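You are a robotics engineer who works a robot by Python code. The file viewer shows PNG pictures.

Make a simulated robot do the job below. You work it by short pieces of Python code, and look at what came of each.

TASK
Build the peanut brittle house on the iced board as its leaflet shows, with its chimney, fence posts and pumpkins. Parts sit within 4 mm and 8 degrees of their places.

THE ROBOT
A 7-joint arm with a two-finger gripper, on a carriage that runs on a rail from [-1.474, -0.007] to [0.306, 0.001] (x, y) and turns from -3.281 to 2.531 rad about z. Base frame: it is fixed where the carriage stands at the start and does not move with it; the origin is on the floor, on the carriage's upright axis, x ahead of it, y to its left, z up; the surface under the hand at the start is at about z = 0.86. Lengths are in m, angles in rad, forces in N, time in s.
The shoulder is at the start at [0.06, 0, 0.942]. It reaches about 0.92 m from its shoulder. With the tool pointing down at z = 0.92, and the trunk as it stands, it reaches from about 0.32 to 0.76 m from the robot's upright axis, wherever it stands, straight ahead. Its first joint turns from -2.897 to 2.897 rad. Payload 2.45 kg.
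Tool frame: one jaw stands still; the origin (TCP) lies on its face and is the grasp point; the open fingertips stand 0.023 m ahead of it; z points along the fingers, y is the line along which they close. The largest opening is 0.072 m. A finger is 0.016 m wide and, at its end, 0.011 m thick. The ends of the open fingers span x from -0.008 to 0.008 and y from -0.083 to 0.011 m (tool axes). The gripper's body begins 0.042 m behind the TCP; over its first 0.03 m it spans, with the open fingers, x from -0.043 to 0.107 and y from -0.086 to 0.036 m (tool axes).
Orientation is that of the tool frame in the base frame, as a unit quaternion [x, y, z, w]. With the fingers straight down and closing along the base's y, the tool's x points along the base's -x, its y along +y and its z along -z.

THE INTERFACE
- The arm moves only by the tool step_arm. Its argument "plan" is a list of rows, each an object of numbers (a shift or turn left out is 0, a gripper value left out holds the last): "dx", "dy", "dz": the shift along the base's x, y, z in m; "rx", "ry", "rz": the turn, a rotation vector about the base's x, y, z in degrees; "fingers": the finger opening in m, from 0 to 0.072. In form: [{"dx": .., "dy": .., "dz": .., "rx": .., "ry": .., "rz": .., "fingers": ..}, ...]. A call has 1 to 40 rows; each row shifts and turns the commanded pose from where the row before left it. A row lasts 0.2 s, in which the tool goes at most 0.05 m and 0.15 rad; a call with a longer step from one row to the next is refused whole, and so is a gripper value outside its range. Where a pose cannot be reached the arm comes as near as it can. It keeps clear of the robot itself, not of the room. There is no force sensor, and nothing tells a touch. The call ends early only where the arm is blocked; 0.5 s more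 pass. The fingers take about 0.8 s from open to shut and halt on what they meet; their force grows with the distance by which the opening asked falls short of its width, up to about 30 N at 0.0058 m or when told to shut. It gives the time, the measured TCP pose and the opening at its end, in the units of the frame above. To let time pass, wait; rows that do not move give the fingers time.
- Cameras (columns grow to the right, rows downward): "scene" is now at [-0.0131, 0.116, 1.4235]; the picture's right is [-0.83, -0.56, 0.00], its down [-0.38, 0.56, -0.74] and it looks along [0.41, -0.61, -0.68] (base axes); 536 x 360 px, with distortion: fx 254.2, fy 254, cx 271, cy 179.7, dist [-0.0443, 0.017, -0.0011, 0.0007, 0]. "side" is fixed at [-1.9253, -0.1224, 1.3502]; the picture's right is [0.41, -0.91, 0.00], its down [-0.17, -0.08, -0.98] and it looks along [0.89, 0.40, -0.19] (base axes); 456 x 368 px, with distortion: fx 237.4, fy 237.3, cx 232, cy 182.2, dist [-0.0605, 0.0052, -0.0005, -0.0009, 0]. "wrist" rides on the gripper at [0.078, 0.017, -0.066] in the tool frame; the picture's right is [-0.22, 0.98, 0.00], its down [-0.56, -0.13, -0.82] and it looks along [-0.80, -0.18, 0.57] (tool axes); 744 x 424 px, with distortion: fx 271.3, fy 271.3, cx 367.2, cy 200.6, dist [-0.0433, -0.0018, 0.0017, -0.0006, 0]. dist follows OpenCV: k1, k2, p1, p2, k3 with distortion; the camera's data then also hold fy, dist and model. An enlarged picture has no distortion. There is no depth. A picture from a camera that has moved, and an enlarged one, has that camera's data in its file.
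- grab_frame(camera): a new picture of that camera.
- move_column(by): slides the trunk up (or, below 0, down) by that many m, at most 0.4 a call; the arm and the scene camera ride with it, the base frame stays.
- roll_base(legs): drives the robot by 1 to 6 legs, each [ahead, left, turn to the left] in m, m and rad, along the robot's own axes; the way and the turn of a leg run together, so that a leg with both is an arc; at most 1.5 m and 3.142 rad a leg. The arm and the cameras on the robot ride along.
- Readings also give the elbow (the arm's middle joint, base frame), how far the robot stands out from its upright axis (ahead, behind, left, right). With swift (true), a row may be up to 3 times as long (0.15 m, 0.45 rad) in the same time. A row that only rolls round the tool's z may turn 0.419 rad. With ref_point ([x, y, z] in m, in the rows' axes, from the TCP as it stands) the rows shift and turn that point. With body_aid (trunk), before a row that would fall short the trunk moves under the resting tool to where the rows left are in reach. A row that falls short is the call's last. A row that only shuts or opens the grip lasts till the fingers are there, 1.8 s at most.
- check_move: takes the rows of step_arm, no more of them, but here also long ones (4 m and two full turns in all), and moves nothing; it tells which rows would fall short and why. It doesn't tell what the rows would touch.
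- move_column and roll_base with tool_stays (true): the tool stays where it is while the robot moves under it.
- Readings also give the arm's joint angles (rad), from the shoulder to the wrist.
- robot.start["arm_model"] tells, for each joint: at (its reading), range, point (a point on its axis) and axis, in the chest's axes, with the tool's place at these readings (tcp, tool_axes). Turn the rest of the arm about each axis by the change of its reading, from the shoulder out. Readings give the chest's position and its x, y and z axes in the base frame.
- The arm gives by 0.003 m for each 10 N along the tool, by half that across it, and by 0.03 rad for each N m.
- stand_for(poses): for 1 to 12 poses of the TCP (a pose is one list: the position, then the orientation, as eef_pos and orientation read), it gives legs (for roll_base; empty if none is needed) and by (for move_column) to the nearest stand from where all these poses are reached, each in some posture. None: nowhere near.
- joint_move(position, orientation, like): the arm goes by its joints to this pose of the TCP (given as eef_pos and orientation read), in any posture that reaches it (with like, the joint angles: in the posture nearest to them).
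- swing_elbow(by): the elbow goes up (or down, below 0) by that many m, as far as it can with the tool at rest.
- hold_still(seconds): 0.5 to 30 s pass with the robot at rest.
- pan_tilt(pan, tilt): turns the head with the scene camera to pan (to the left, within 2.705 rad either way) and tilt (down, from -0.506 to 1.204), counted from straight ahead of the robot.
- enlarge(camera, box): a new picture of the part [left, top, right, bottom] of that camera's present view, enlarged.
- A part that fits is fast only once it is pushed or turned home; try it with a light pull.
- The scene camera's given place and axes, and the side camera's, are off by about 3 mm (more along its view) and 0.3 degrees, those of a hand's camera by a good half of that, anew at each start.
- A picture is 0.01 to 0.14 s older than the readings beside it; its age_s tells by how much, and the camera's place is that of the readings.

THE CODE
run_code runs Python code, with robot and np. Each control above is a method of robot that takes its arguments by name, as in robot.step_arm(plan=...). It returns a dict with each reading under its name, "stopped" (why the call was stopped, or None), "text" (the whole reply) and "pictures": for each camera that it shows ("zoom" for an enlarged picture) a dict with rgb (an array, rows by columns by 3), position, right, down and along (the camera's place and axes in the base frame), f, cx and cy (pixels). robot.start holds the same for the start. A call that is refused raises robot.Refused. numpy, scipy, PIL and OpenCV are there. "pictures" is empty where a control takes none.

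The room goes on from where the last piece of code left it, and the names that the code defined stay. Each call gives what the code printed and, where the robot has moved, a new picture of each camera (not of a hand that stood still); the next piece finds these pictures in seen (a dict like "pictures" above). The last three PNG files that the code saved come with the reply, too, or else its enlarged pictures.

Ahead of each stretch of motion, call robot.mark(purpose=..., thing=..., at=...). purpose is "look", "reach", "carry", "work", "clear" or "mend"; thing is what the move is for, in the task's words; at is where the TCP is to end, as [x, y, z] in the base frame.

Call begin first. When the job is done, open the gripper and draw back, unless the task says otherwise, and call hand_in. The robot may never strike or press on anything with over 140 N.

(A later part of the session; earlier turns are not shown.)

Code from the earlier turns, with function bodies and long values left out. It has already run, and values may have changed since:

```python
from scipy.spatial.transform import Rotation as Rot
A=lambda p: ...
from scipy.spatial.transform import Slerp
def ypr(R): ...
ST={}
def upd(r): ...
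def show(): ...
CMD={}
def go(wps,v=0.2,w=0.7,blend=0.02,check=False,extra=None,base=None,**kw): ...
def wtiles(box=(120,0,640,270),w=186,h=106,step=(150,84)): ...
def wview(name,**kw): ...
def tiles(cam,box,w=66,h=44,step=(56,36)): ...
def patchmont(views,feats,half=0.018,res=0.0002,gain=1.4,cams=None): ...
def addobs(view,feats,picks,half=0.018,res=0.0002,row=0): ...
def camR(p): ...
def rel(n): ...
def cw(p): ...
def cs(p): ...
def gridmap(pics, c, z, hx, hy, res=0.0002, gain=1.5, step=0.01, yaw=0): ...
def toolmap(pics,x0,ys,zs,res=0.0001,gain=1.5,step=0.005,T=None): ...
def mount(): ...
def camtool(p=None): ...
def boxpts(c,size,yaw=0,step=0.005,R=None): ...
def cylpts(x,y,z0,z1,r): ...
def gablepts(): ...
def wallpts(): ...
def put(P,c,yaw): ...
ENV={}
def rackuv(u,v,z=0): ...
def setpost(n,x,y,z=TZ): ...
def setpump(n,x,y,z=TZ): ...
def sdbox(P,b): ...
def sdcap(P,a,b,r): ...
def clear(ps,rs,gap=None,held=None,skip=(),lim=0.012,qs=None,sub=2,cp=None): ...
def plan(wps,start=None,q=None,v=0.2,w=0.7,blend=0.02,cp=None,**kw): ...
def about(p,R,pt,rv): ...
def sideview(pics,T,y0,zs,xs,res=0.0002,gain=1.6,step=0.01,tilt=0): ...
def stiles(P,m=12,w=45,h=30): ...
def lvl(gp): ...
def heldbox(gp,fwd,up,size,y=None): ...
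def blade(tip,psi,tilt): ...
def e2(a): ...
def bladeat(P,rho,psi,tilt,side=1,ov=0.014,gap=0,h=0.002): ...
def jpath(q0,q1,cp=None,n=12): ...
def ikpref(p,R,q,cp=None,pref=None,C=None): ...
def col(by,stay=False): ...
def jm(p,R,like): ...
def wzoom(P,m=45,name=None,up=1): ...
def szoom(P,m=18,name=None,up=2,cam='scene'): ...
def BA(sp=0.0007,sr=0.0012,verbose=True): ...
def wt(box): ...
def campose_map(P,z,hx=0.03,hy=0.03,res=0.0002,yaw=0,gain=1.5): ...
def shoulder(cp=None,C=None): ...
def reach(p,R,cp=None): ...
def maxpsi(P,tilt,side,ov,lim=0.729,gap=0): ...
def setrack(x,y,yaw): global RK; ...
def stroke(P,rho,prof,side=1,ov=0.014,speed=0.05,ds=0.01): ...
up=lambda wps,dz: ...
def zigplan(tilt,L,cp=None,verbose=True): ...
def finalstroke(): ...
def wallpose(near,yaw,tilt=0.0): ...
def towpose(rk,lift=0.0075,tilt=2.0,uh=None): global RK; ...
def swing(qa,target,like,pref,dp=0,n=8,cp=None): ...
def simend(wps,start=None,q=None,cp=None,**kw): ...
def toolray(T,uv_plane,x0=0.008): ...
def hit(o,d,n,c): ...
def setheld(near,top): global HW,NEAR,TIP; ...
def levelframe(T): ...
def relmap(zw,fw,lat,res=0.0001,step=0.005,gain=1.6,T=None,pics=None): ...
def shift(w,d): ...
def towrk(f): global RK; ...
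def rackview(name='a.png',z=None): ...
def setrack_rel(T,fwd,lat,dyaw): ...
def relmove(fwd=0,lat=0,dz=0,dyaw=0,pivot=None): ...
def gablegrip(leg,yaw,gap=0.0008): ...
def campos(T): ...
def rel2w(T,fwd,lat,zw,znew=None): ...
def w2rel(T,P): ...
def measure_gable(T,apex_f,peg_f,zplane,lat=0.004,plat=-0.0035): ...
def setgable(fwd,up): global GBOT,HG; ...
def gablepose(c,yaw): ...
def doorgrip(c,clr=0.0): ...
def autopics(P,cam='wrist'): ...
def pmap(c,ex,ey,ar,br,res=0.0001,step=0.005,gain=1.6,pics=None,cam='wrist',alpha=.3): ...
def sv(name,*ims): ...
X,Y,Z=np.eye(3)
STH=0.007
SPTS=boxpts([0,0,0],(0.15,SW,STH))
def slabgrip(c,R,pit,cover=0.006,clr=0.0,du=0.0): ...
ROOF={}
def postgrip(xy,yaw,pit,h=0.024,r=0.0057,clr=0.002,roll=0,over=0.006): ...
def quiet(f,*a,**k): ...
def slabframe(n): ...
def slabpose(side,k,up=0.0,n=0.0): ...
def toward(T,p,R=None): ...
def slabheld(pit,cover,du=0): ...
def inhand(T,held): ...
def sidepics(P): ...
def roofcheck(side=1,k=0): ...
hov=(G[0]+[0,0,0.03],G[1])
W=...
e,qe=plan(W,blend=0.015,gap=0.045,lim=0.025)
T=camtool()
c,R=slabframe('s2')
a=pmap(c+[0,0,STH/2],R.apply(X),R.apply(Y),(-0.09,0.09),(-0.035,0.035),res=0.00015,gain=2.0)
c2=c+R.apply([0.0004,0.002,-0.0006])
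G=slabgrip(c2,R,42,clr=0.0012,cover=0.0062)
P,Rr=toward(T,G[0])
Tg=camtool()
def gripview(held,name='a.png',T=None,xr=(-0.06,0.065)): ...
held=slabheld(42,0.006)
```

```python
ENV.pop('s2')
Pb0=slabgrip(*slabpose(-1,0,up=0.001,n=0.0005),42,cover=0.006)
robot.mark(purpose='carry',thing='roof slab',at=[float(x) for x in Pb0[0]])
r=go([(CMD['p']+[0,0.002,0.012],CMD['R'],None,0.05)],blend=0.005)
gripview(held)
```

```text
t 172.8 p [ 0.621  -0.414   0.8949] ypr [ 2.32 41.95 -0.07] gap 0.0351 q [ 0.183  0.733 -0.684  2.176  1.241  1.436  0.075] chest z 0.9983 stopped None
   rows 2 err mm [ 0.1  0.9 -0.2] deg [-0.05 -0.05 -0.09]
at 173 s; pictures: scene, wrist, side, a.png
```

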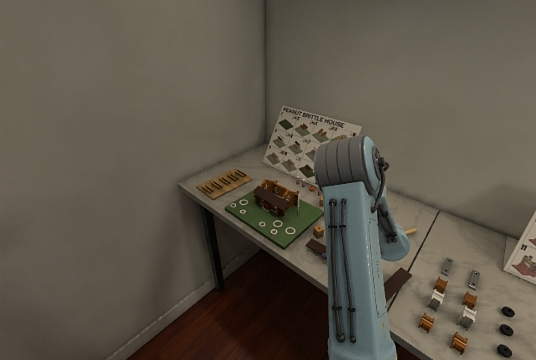

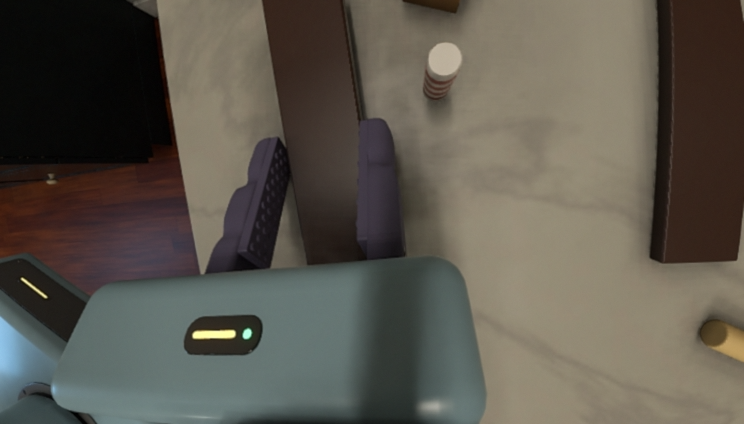

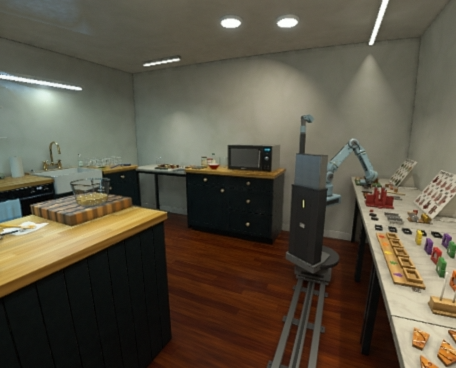

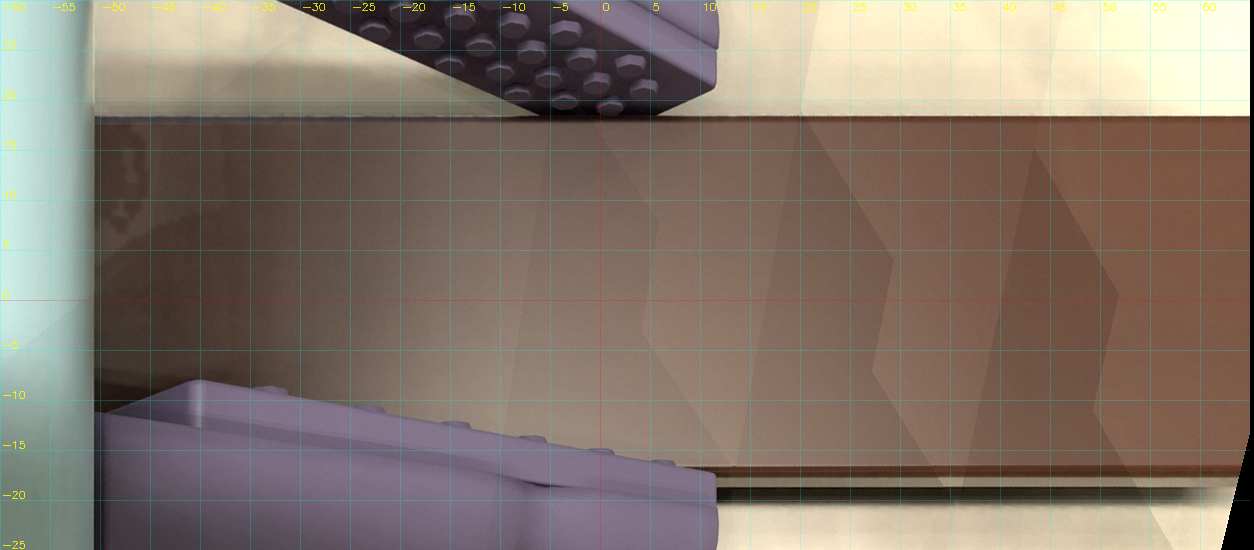

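```python
Pb=slabgrip(*slabpose(-1,0,up=0.003,n=0.014),42,cover=0.006)
print(reach(*Pb),reach(*Pb0))
mid=(Pb[0]+[-0.13,0.0,0.04],Pb[1])
W1=[(CMD['p']+[0,0.003,0.035],CMD['R'],None,0.12),(CMD['p']+[0.04,-0.03,0.075],Slerp([0,1],Rot.concatenate([CMD['R'],Pb[1]]))(0.3),None),mid+(None,)]
W2=[(Pb[0]+[-0.025,0.003,0.025],Pb[1],None),Pb+(None,0.08)]
e,qe=plan(W1+W2,blend=0.015,gap=0.035,held=held,lim=0.025,v=0.16)
print(simend(W1+W2,blend=0.015,v=0.16).round(2))
plan([Pb0+(None,0.03)],start=e,q=qe,gap=0.043,held=held,lim=0.025,blend=0.004)
```

```text
0.7288525743778762 0.7231918595569469
17 rows
   clearances mm: {'held/stick': (np.float64(2.3), 8), 'held/gableN': (np.float64(8.2), 17), 'held/gableF': (np.float64(8.2), 17), 'held/table': (np.float64(14.1), 0), 'ffix/table': (np.float64(15.1), 0), 'fmov/table': (np.float64(15.1), 0), 'held/wallB': (np.float64(15.6), 17), 'ffix/pD': (np.float64(18.9), 0), 'ffix/wallB': (np.float64(23.1), 17), 'fmov/wallB': (np.float64(24.4), 17)} | ik err 0.0 min q4 0.45 q6 1.43 q end [ 0.3   1.34 -0.67  0.45  1.07  1.82  1.63]
[[ 0.19  0.73 -0.68  2.17  1.24  1.44  0.08]
 [ 0.18  0.73 -0.69  2.17  1.23  1.44  0.08]
 [ 0.17  0.7  -0.7   2.17  1.21  1.43  0.12]
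 [ 0.15  0.66 -0.72  2.14  1.15  1.44  0.22]
 [ 0.14  0.66 -0.73  2.04  1.07  1.48  0.38]
 [ 0.15  0.68 -0.72  1.92  0.99  1.55  0.53]
 [ 0.17  0.73 -0.7   1.78  0.94  1.63  0.67]
 [ 0.2   0.8  -0.68  1.63  0.89  1.71  0.79]
 [ 0.23  0.86 -0.66  1.47  0.86  1.8   0.91]
 [ 0.26  0.94 -0.65  1.3   0.84  1.89  1.02]
 [ 0.28  1.01 -0.64  1.13  0.84  1.95  1.14]
 [ 0.28  1.07 -0.65  1.    0.88  1.96  1.24]
 [ 0.26  1.13 -0.66  0.88  0.94  1.93  1.34]
 [ 0.26  1.19 -0.67  0.75  0.99  1.9   1.44]
 [ 0.27  1.25 -0.67  0.63  1.03  1.87  1.52]
 [ 0.28  1.3  -0.67  0.54  1.06  1.84  1.58]
 [ 0.29  1.33 -0.67  0.47  1.07  1.83  1.62]
 [ 0.3   1.34 -0.67  0.45  1.07  1.82  1.63]]
3 rows
   clearances mm: {'held/gableN': (np.float64(0.6), 3), 'held/gableF': (np.float64(0.6), 3), 'held/wallB': (np.float64(2.1), 3), 'ffix/wallB': (np.float64(16.7), 3), 'motor/gableN': (np.float64(18.2), 3), 'fmov/wallB': (np.float64(19.8), 3), 'motor/wallB': (np.float64(20.6), 3)} | ik err 0.0 min q4 0.45 q6 1.81 q end [ 0.26  1.31 -0.67  0.56  1.07  1.81  1.57]
at 173 s; pictures: none, as the robot has not moved
```

```python
Rm=Slerp([0,1],Rot.concatenate([CMD['R'],Pb[1]]))
W1=[(CMD['p']+[0,0.003,0.04],CMD['R'],None,0.12),(np.array([0.655,-0.50,0.975]),Rm(0.5),None),(Pb[0]+[-0.175,-0.003,0.035],Pb[1],None)]
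W2=[(Pb[0]+[-0.025,0.002,0.022],Pb[1],None),Pb+(None,0.08)]
e,qe=plan(W1+W2,blend=0.015,gap=0.035,held=held,lim=0.025,v=0.16)
```

```text
18 rows
   clearances mm: {'held/gableN': (np.float64(8.2), 18), 'held/gableF': (np.float64(8.2), 18), 'held/table': (np.float64(14.1), 0), 'ffix/table': (np.float64(15.1), 0), 'fmov/table': (np.float64(15.1), 0), 'held/wallB': (np.float64(15.6), 18), 'ffix/pD': (np.float64(18.9), 0), 'ffix/wallB': (np.float64(23.1), 18), 'held/pD': (np.float64(24.4), 3), 'fmov/wallB': (np.float64(24.4), 18)} | ik err 0.0 min q4 0.45 q6 1.43 q end [ 0.29  1.34 -0.69  0.45  1.08  1.83  1.63]
at 173 s; pictures: none, as the robot has not moved
```

```python
r=go(W1+W2,blend=0.015,v=0.16)
T=gripview(held)
ch,Rh=inhand(T,held)
c,R=slabpose(-1,0)
print('slab rel. target',R.inv().apply(ch-c),(Rh*R.inv()).as_rotvec(degrees=True))
b=pmap(c-R.apply([0,0,STH/2]),R.apply(X),R.apply(Y),(-0.075,0.08),(-0.04,0.065),res=0.00014,gain=2.0)
sv('b.png',b)
c0=c-R.apply([0,0,STH/2]);sp=sidepics(np.array([[0.86,c[1],c[2]+0.005]]))
sv('c.png',*[pmap([x,c0[1],c0[2]],-R.apply(Y),R.apply(Z),(-0.045,0.035),(-0.02,0.035),gain=2.5,pics=sp,res=0.00015) for x in (0.8445,0.8607)])
```

```text
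t 176.8 p [ 0.9095 -0.5546  0.9521] ypr [26.73 33.52 42.26] gap 0.0351 q [ 0.295  1.34  -0.684  0.445  1.084  1.826  1.632] chest z 0.9979 stopped None
   rows 18 err mm [ 1.2  0.  -0.8] deg [-0.1  -0.14 -0.01]
slab rel. target [0.0009 0.0019 0.0117] [-0.0692 -0.2557  0.1919]
at 177 s; pictures: scene, wrist, side, a.png, b.png, c.png
```

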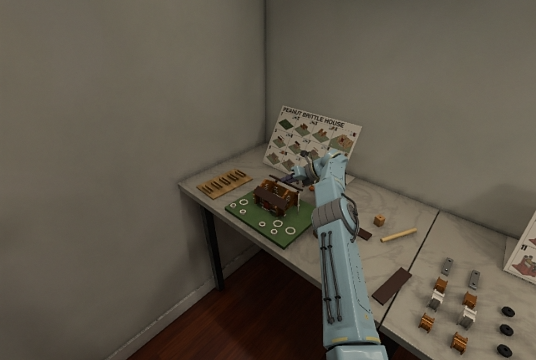

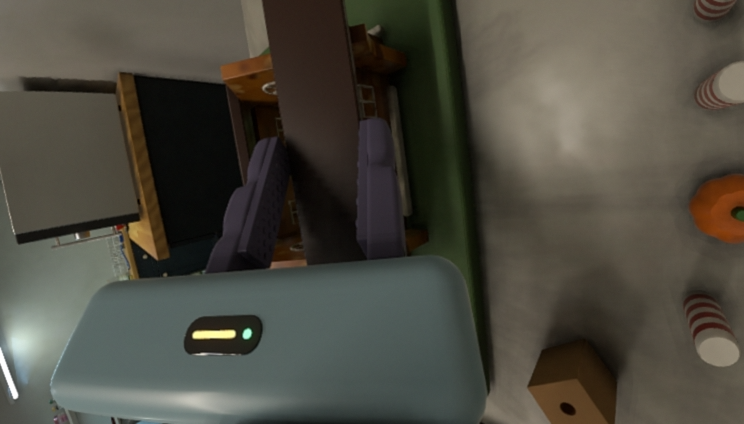

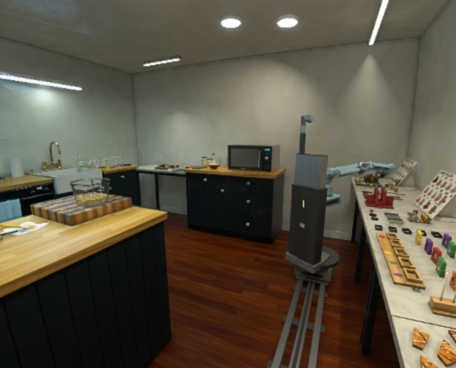

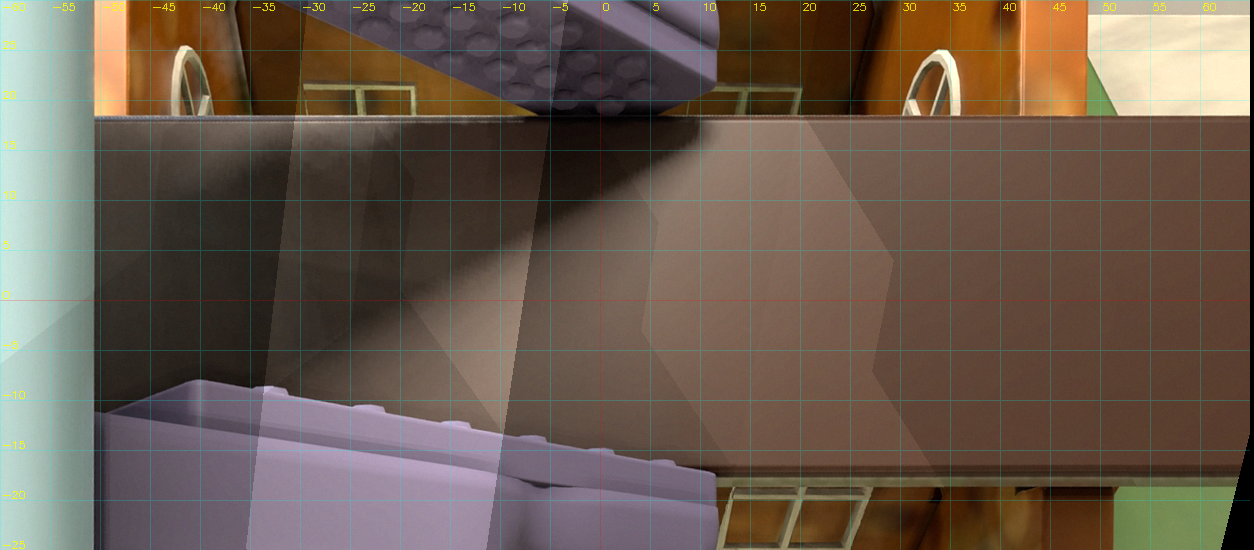

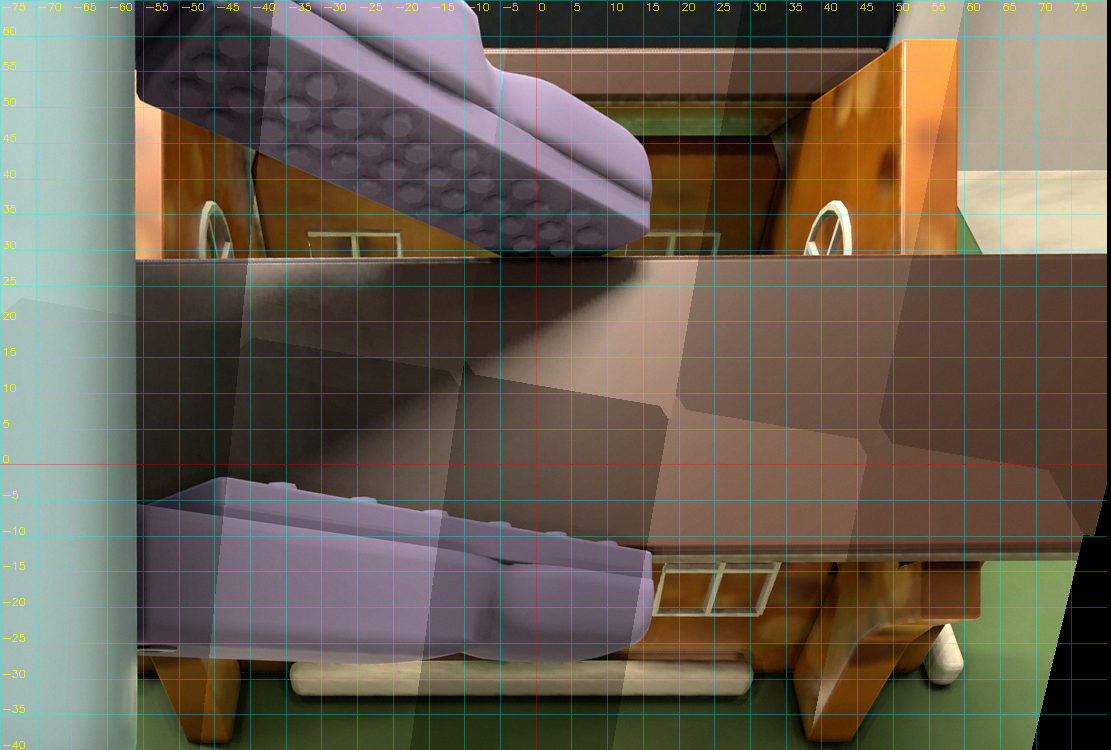

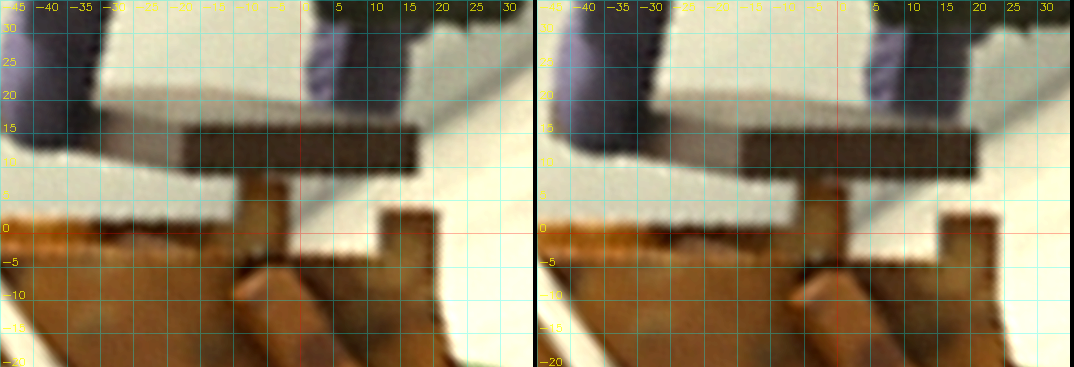

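```python
P=CMD['p'].copy();Rr=CMD['R']
r=go([(P+R.apply([-0.0017,0.0024,-0.003]),Rr,None,0.04),(P+R.apply([-0.0018,0.002,-0.012]),Rr,None,0.03)],blend=0.003)
def sidecheck(side,k,name='c.png',ur=(-0.045,0.035)):
    c,R=slabpose(side,k);c0=c-R.apply([0,0,STH/2]);sp=sidepics(np.array([[0.86,c[1],c[2]+0.005]]))
    sv(name,*[pmap([x,c0[1],c0[2]],-R.apply(Y),R.apply(Z),ur,(-0.02,0.035),gain=2.5,pics=sp,res=0.00015) for x in (0.8445,0.8607)])
def topcheck(side,k,name='b.png',n=STH,yr=(-0.04,0.065)):
    c,R=slabpose(side,k);sv(name,pmap(c+R.apply([0,0,n-STH/2]),R.apply(X),R.apply(Y),(-0.075,0.08),yr,res=0.00014,gain=2.0))
sidecheck(-1,0);topcheck(-1,0)
```

```text
t 177.7 p [ 0.9071 -0.5475  0.943 ] ypr [27.14 33.47 42.92] gap 0.0351 q [ 0.251  1.299 -0.674  0.59   1.077  1.819  1.553] chest z 0.9979 stopped None
   rows 3 err mm [ 0.6 -1.3 -1.1] deg [0.42 0.07 0.03]
at 178 s; pictures: scene, wrist, side, c.png, b.png
```

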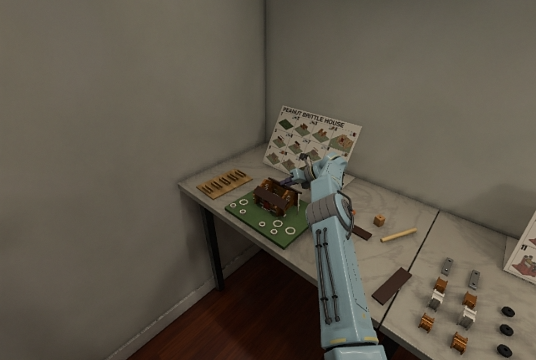

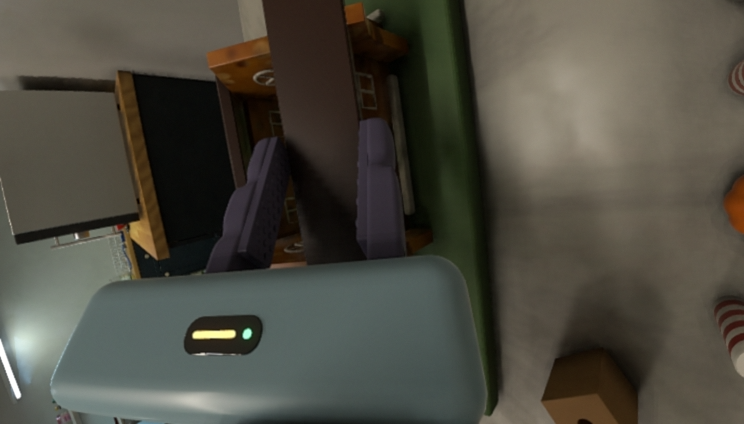

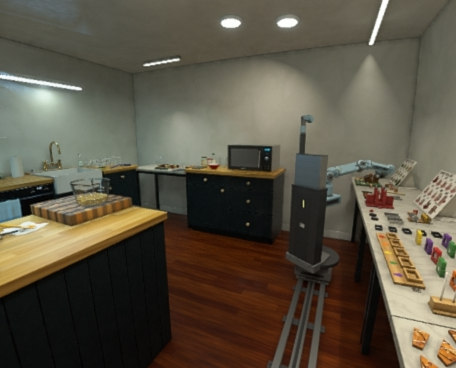

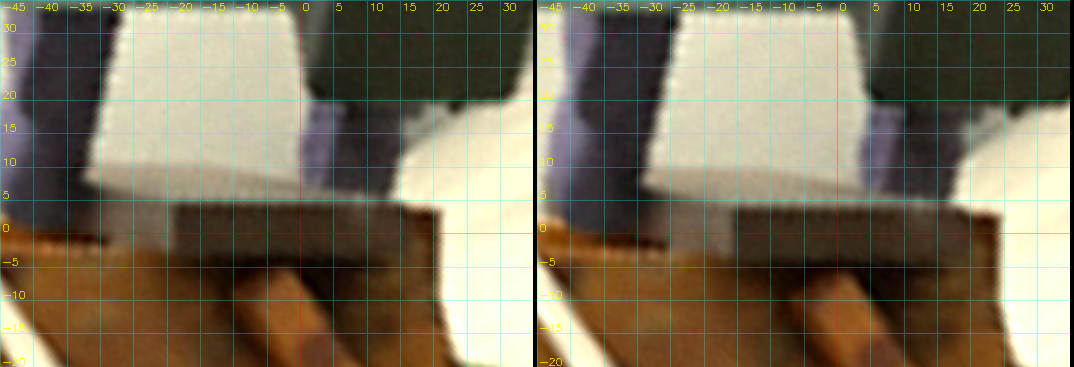

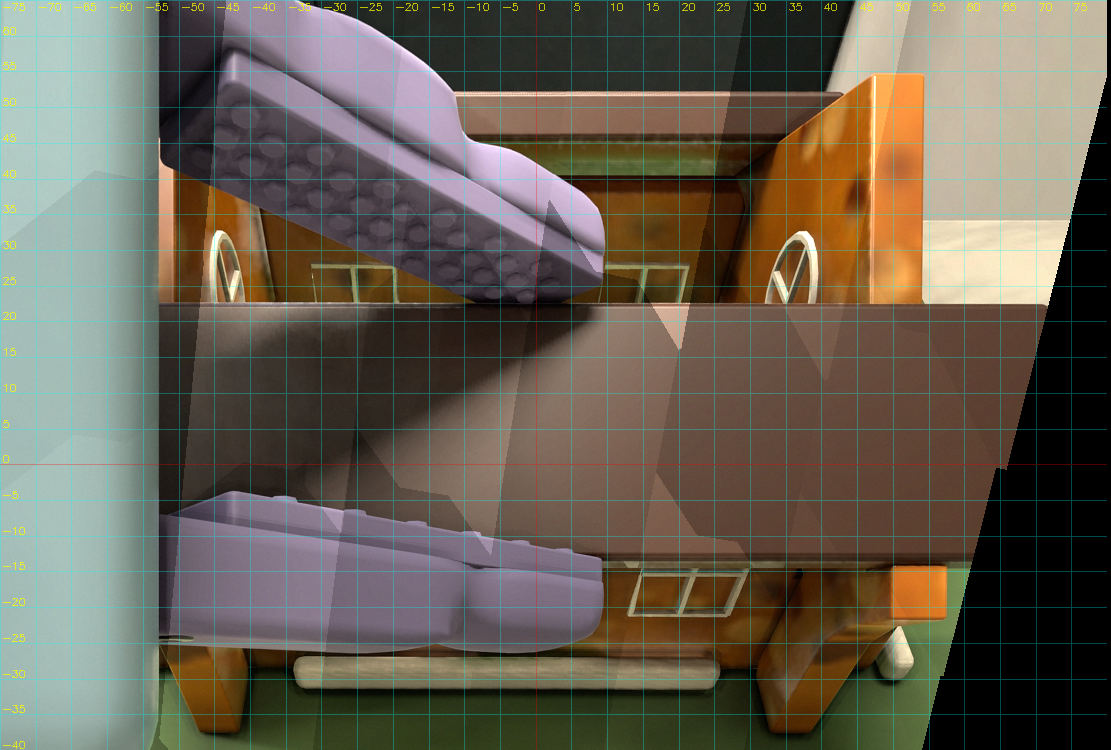

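```python
robot.mark(purpose='clear',thing='roof slab',at=[float(x) for x in CMD['p']+R.apply([-0.02,0,0.03])])
upd(robot.step_arm(plan=[{'fingers':0.043}]))
ENV['roof-10']=ROOF['roof-10']=R.apply(SPTS)+c
sidecheck(-1,0)
G=slabgrip(*slabframe('s3'),45,clr=0.003,cover=0.006);hov=(G[0]+[0,0,0.03],G[1])
P=CMD['p'].copy()
W=[(P+R.apply([0,-0.003,0.001]),CMD['R'],None,0.03),(P+R.apply([-0.008,-0.003,0.018]),CMD['R'],None,0.08),(P+[-0.06,-0.008,0.04],CMD['R'],None),(hov[0]+[0.04,0.005,0.04],hov[1],0.047),hov+(None,0.12)]
e,qe=plan(W,blend=0.012,gap=0.045,lim=0.025)
plan([G+(None,0.05)],start=e,q=qe,gap=0.047,blend=0.005,lim=0.02)
print(max(reach(w[0],w[1]) for w in W))
```

```text
12 rows
   clearances mm: {'ffix/roof-10': (np.float64(-1.3), 0), 'fmov/roof-10': (np.float64(13.2), 1), 'motor/roof-10': (np.float64(13.6), 0), 'ffix/wallB': (np.float64(14.4), 0), 'motor/gableN': (np.float64(20.5), 0), 'motor/wallB': (np.float64(22.1), 0), 'fmov/stick': (np.float64(23.6), 5), 'ffix/s3': (np.float64(24.2), 12)} | ik err 0.0 min q4 0.54 q6 1.51 q end [ 0.33  0.94 -0.74  1.59  1.11  1.52  0.49]
4 rows
   clearances mm: {'ffix/table': (np.float64(1.0), 4), 'fmov/table': (np.float64(1.0), 4), 'ffix/s3': (np.float64(3.0), 4), 'fmov/s3': (np.float64(9.0), 3), 'motor/c3': (np.float64(12.5), 4), 'body/c3': (np.float64(12.5), 4), 'motor/s3': (np.float64(15.2), 4)} | ik err 0.0 min q4 1.59 q6 1.5 q end [ 0.34  0.99 -0.72  1.59  1.16  1.5   0.45]
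0.7271099266424051
at 179 s; pictures: scene, wrist, side, c.png
```

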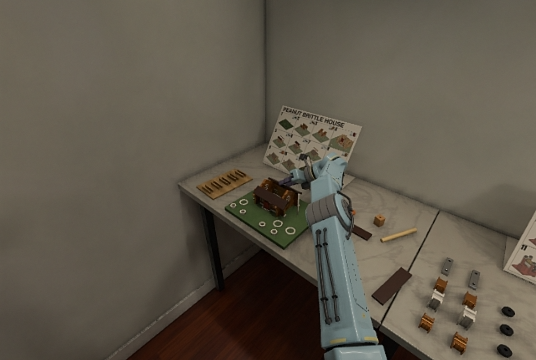

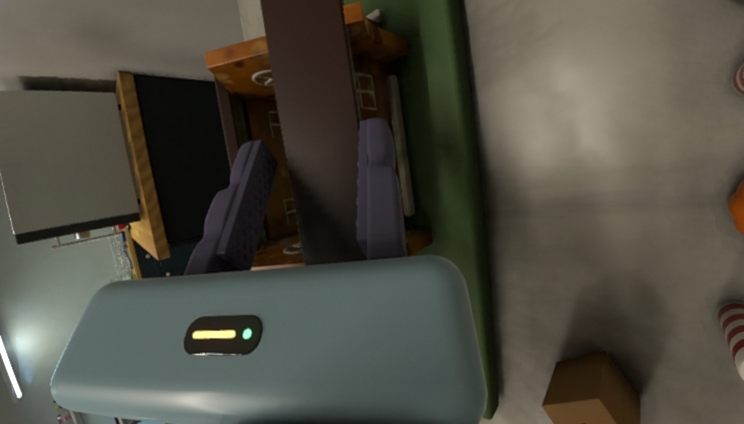

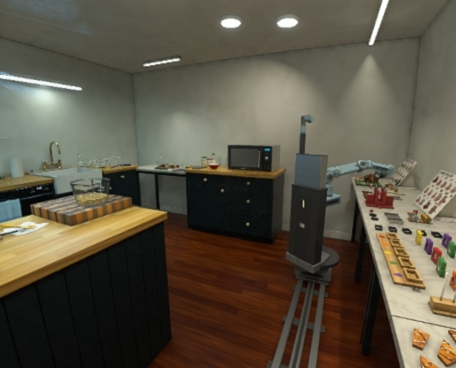

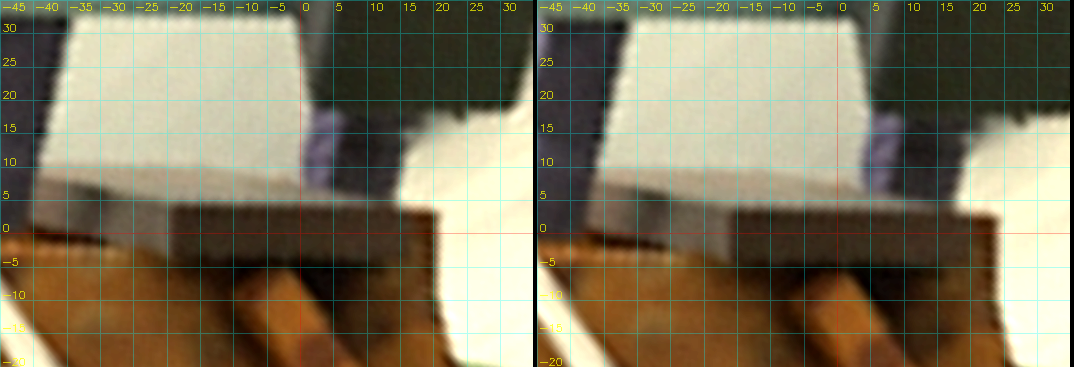

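```python
r=go([(P+R.apply([0,-0.003,0.0]),CMD['R'],0.0375,0.01)],blend=0.001)
sidecheck(-1,0);topcheck(-1,0)
```

```text
t 179.2 p [ 0.9083 -0.5483  0.9404] ypr [27.06 33.34 42.86] gap 0.0377 q [ 0.264  1.314 -0.672  0.555  1.079  1.82   1.571] chest z 0.9979 stopped None
   rows 2 err mm [ 1.8  0.4 -2.1] deg [ 0.43 -0.08 -0.01]
at 179 s; pictures: scene, wrist, side, c.png, b.png
```

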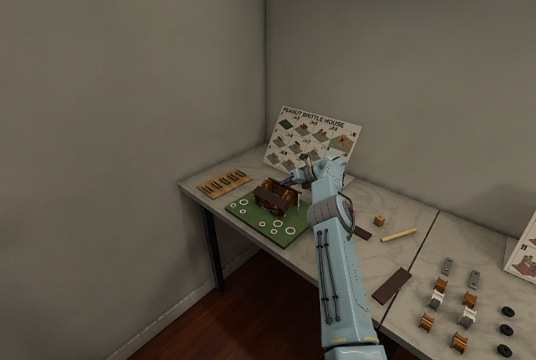

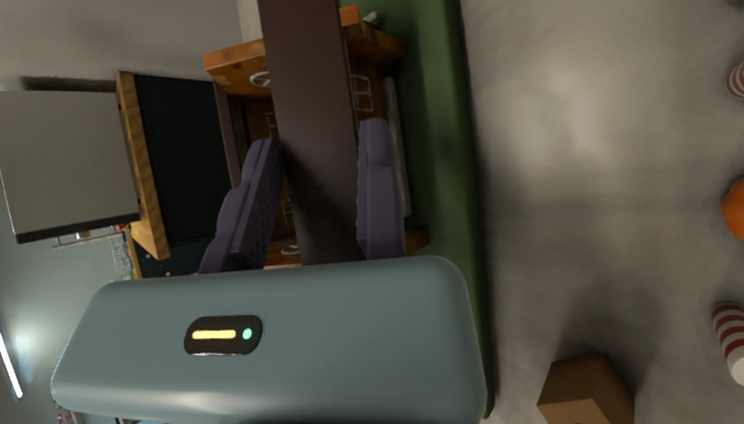

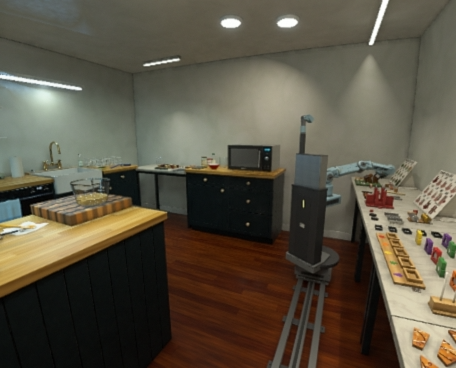

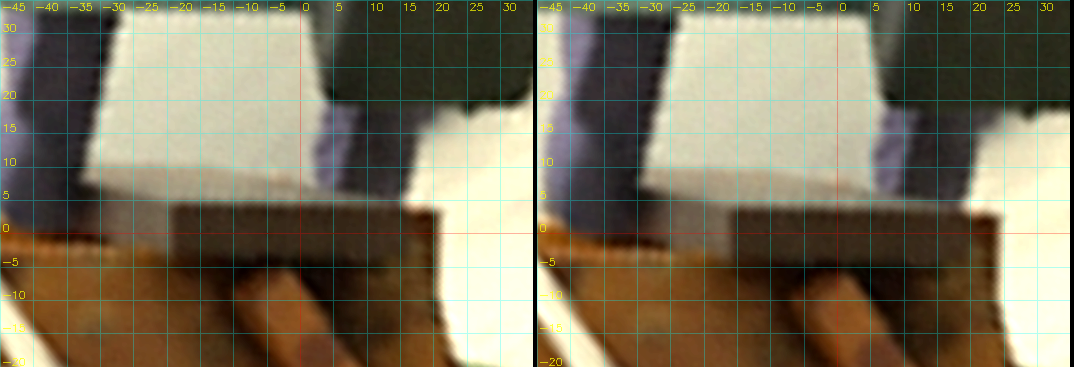

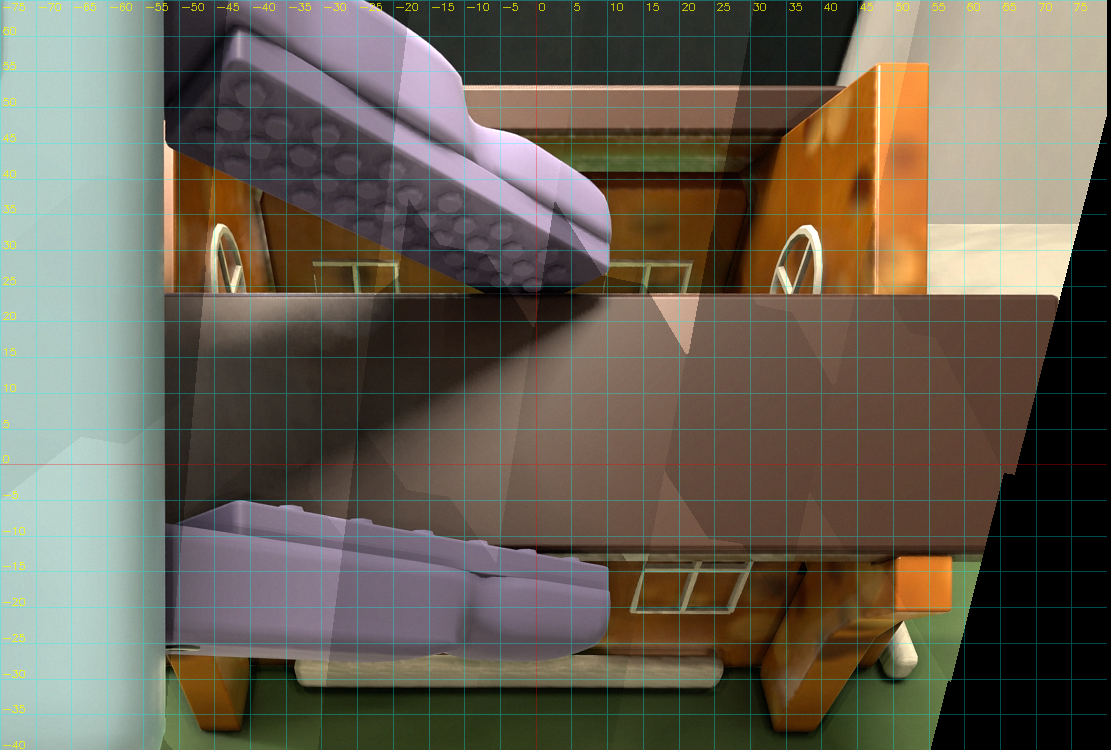

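```python
P=CMD['p'].copy()
r=go([(P+R.apply([0,-0.0017,0.0]),CMD['R'],None,0.01)],blend=0.001)
sidecheck(-1,0);topcheck(-1,0)
```

```text
t 179.7 p [ 0.9074 -0.5494  0.9395] ypr [27.16 33.28 42.96] gap 0.0379 q [ 0.269  1.321 -0.672  0.538  1.079  1.82   1.58 ] chest z 0.9979 stopped None
   rows 1 err mm [ 0.9  0.7 -2. ] deg [ 0.53 -0.09  0.03]
at 180 s; pictures: scene, wrist, side, c.png, b.png
```

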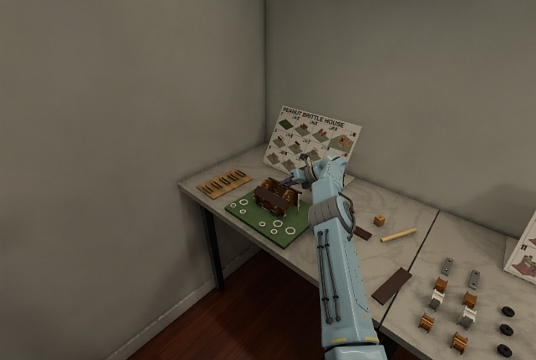

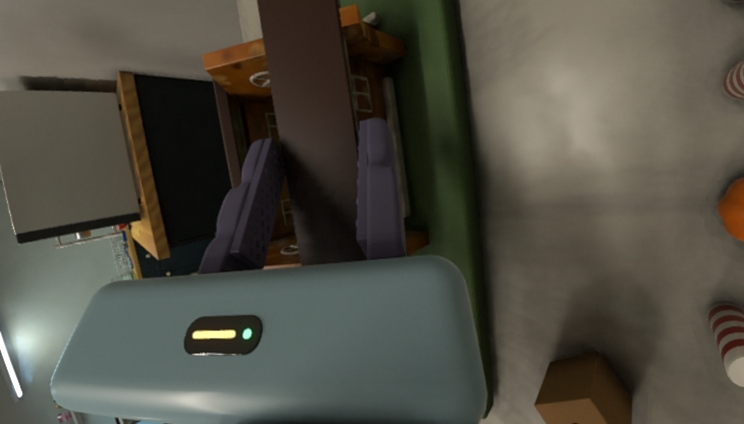

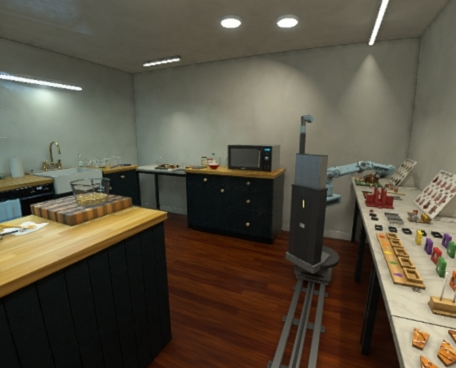

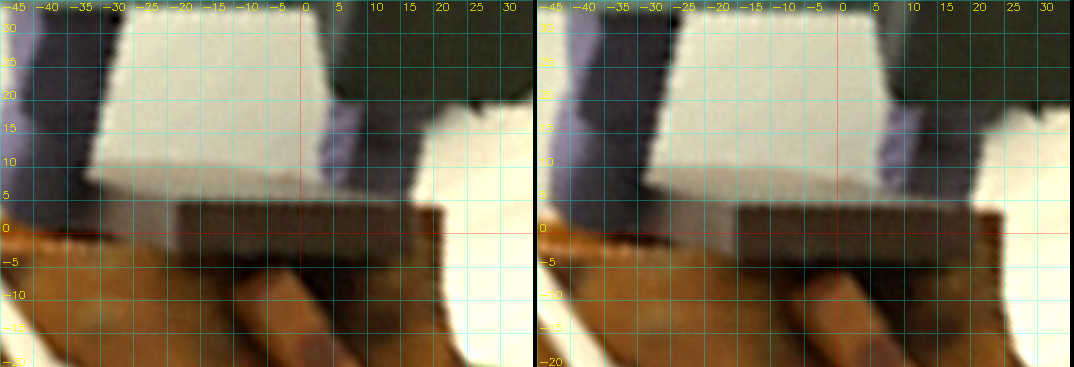

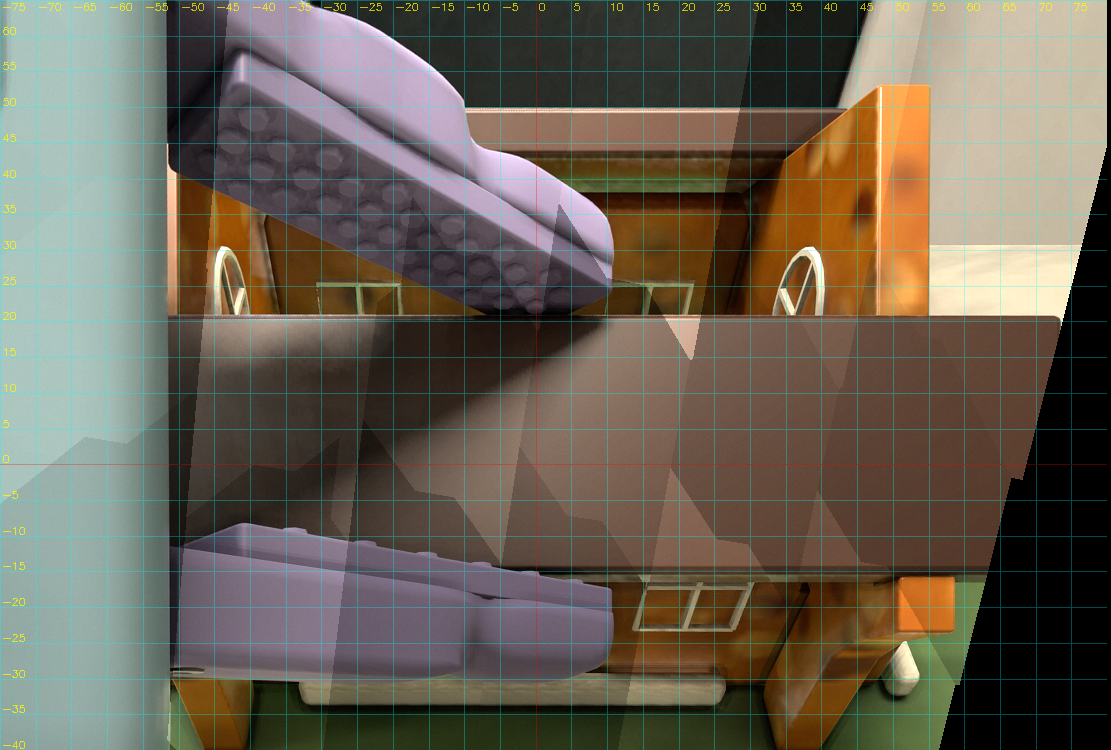

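```python
P=CMD['p'].copy()
W=[(P+R.apply([0,0.0018,0.001]),CMD['R'],0.043,0.02),(P+R.apply([-0.006,0.0018,0.018]),CMD['R'],None,0.07),(P+[-0.06,-0.005,0.042],CMD['R'],None),(hov[0]+[0.04,0.005,0.04],hov[1],0.047),hov+(None,0.12)]
e,qe=plan(W,blend=0.008,gap=0.045,lim=0.025)
robot.mark(purpose='reach',thing='roof slab',at=[float(x) for x in G[0]])
r=go(W,blend=0.008)
T=camtool();print(T[0]-hov[0],ypr(T[1]))
c,R=slabframe('s3')
a=pmap(c+[0,0,STH/2],R.apply(X),R.apply(Y),(-0.09,0.09),(-0.035,0.035),res=0.00015,gain=2.0)
sv('a.png',a)
szoom(np.array([[0.92,-0.476,0.91]]),30,'b.png');sidecheck(-1,0,ur=(-0.06,0.03))
```

```text
12 rows
   clearances mm: {'ffix/roof-10': (np.float64(-0.8), 0), 'fmov/roof-10': (np.float64(10.3), 0), 'motor/roof-10': (np.float64(13.6), 0), 'ffix/wallB': (np.float64(18.1), 1), 'motor/gableN': (np.float64(20.5), 0), 'fmov/wallB': (np.float64(21.7), 0), 'motor/wallB': (np.float64(22.1), 0), 'fmov/stick': (np.float64(23.6), 5), 'ffix/s3': (np.float64(24.2), 12)} | ik err 0.0 min q4 0.51 q6 1.51 q end [ 0.33  0.94 -0.74  1.59  1.11  1.52  0.49]
t 182.6 p [ 0.6325 -0.5819  0.9081] ypr [-3.2  44.93 -0.09] gap 0.0473 q [ 0.316  0.944 -0.75   1.595  1.119  1.524  0.485] chest z 0.998 stopped None
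   rows 12 err mm [ 1.8  2.1 -3.5] deg [-0.07 -0.07 -0.03]
[ 0.0006  0.0009 -0.004 ] [-3.0874 45.0461 -0.0097]
at 183 s; pictures: scene, wrist, side, a.png, b.png, c.png
```

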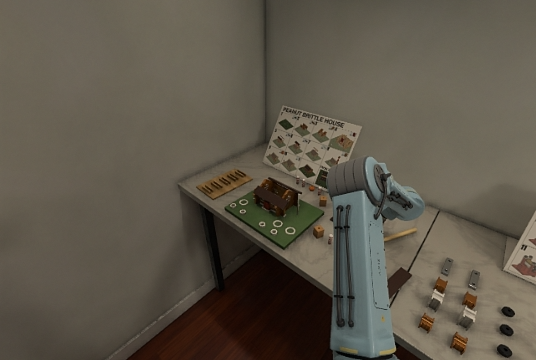

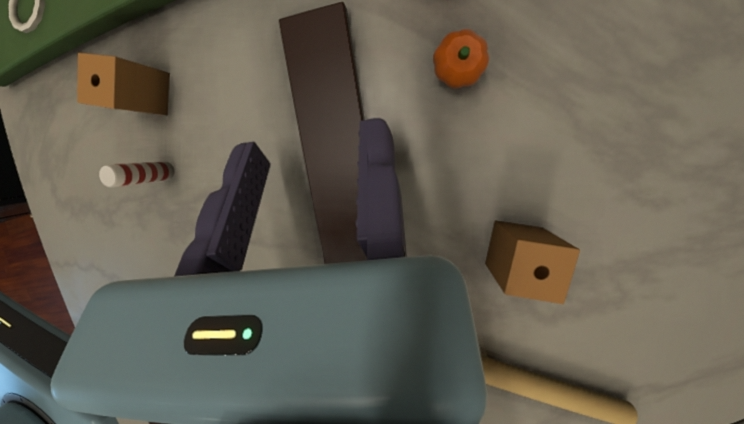

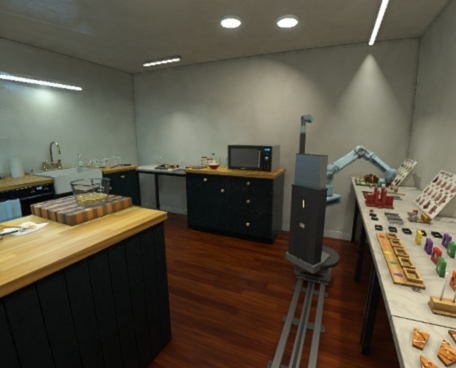

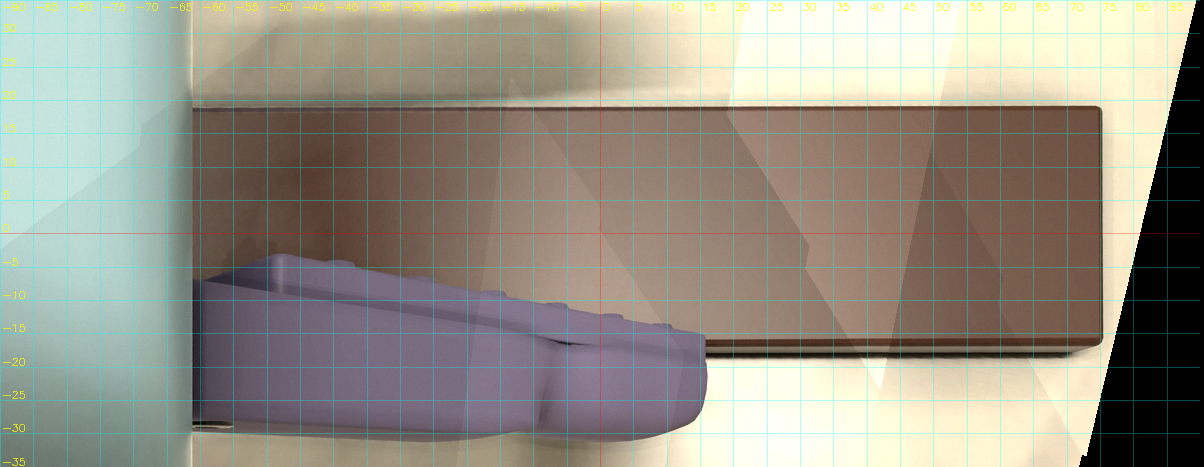

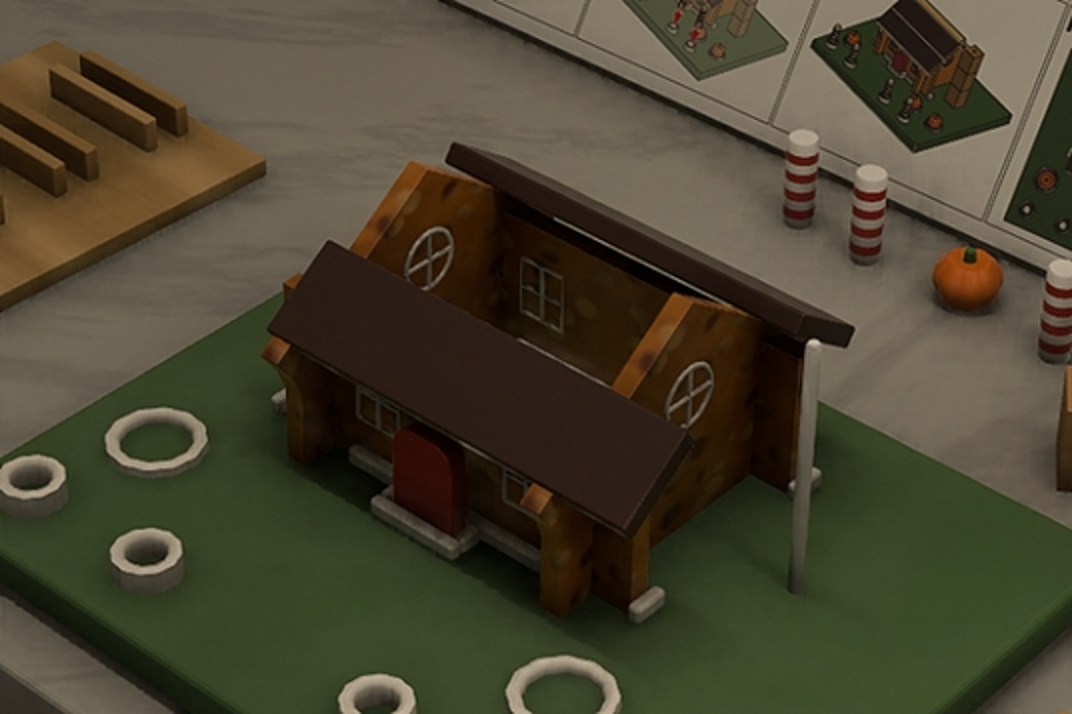

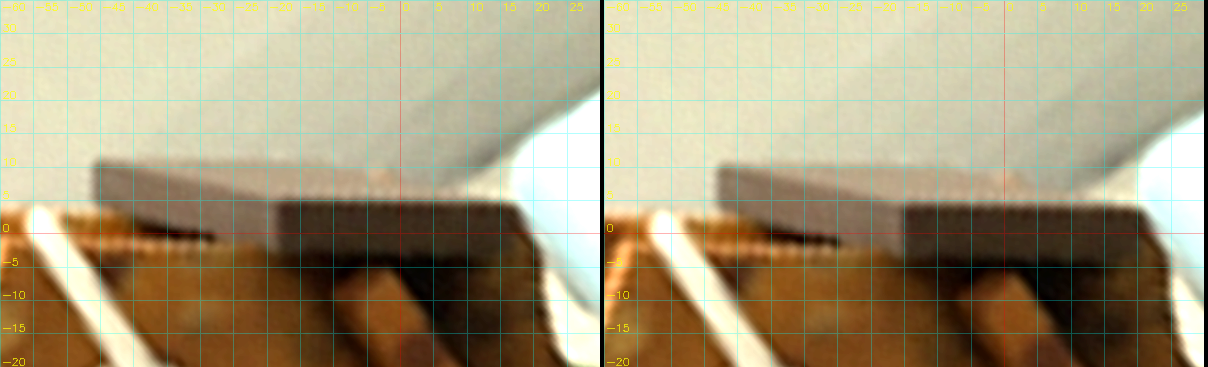

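```python
SW=0.0358;STH=0.008;SPTS=boxpts([0,0,0],(0.15,SW,STH))
for s in (1,-1):
    cc,RR=slabpose(s,0);ENV[f'roof{s}0']=ROOF[f'roof{s}0']=RR.apply(SPTS)+cc
c,R=slabframe('s3');c2=c+R.apply([0.0002,0.001,0])
G=slabgrip(c2,R,45,clr=0.0012,cover=0.006)
P,Rr=toward(T,G[0]);print(P-CMD['p'])
r=go([(P+[0,0,0.012],Rr,None,0.08),(P,Rr,None,0.04)],blend=0.005,extra=[{'fingers':0.0328}])
Tg=camtool();print(Tg[0]-G[0],ypr(Tg[1]))
held=slabheld(45,0.006)
gripview(held,T=Tg)
```

```text
[-0.0003  0.0015 -0.025 ]
t 184.4 p [ 0.6297 -0.5813  0.8834] ypr [-2.83 44.97  0.14] gap 0.0352 q [ 0.326  0.979 -0.728  1.606  1.155  1.506  0.449] chest z 0.998 stopped None
   rows 5 err mm [-0.7  1.2 -3.3] deg [ 0.1  -0.03  0.17]
[-0.0012 -0.0007  0.002 ] [-3.0498 45.0245  0.0468]
at 184 s; pictures: scene, wrist, side, a.png
```

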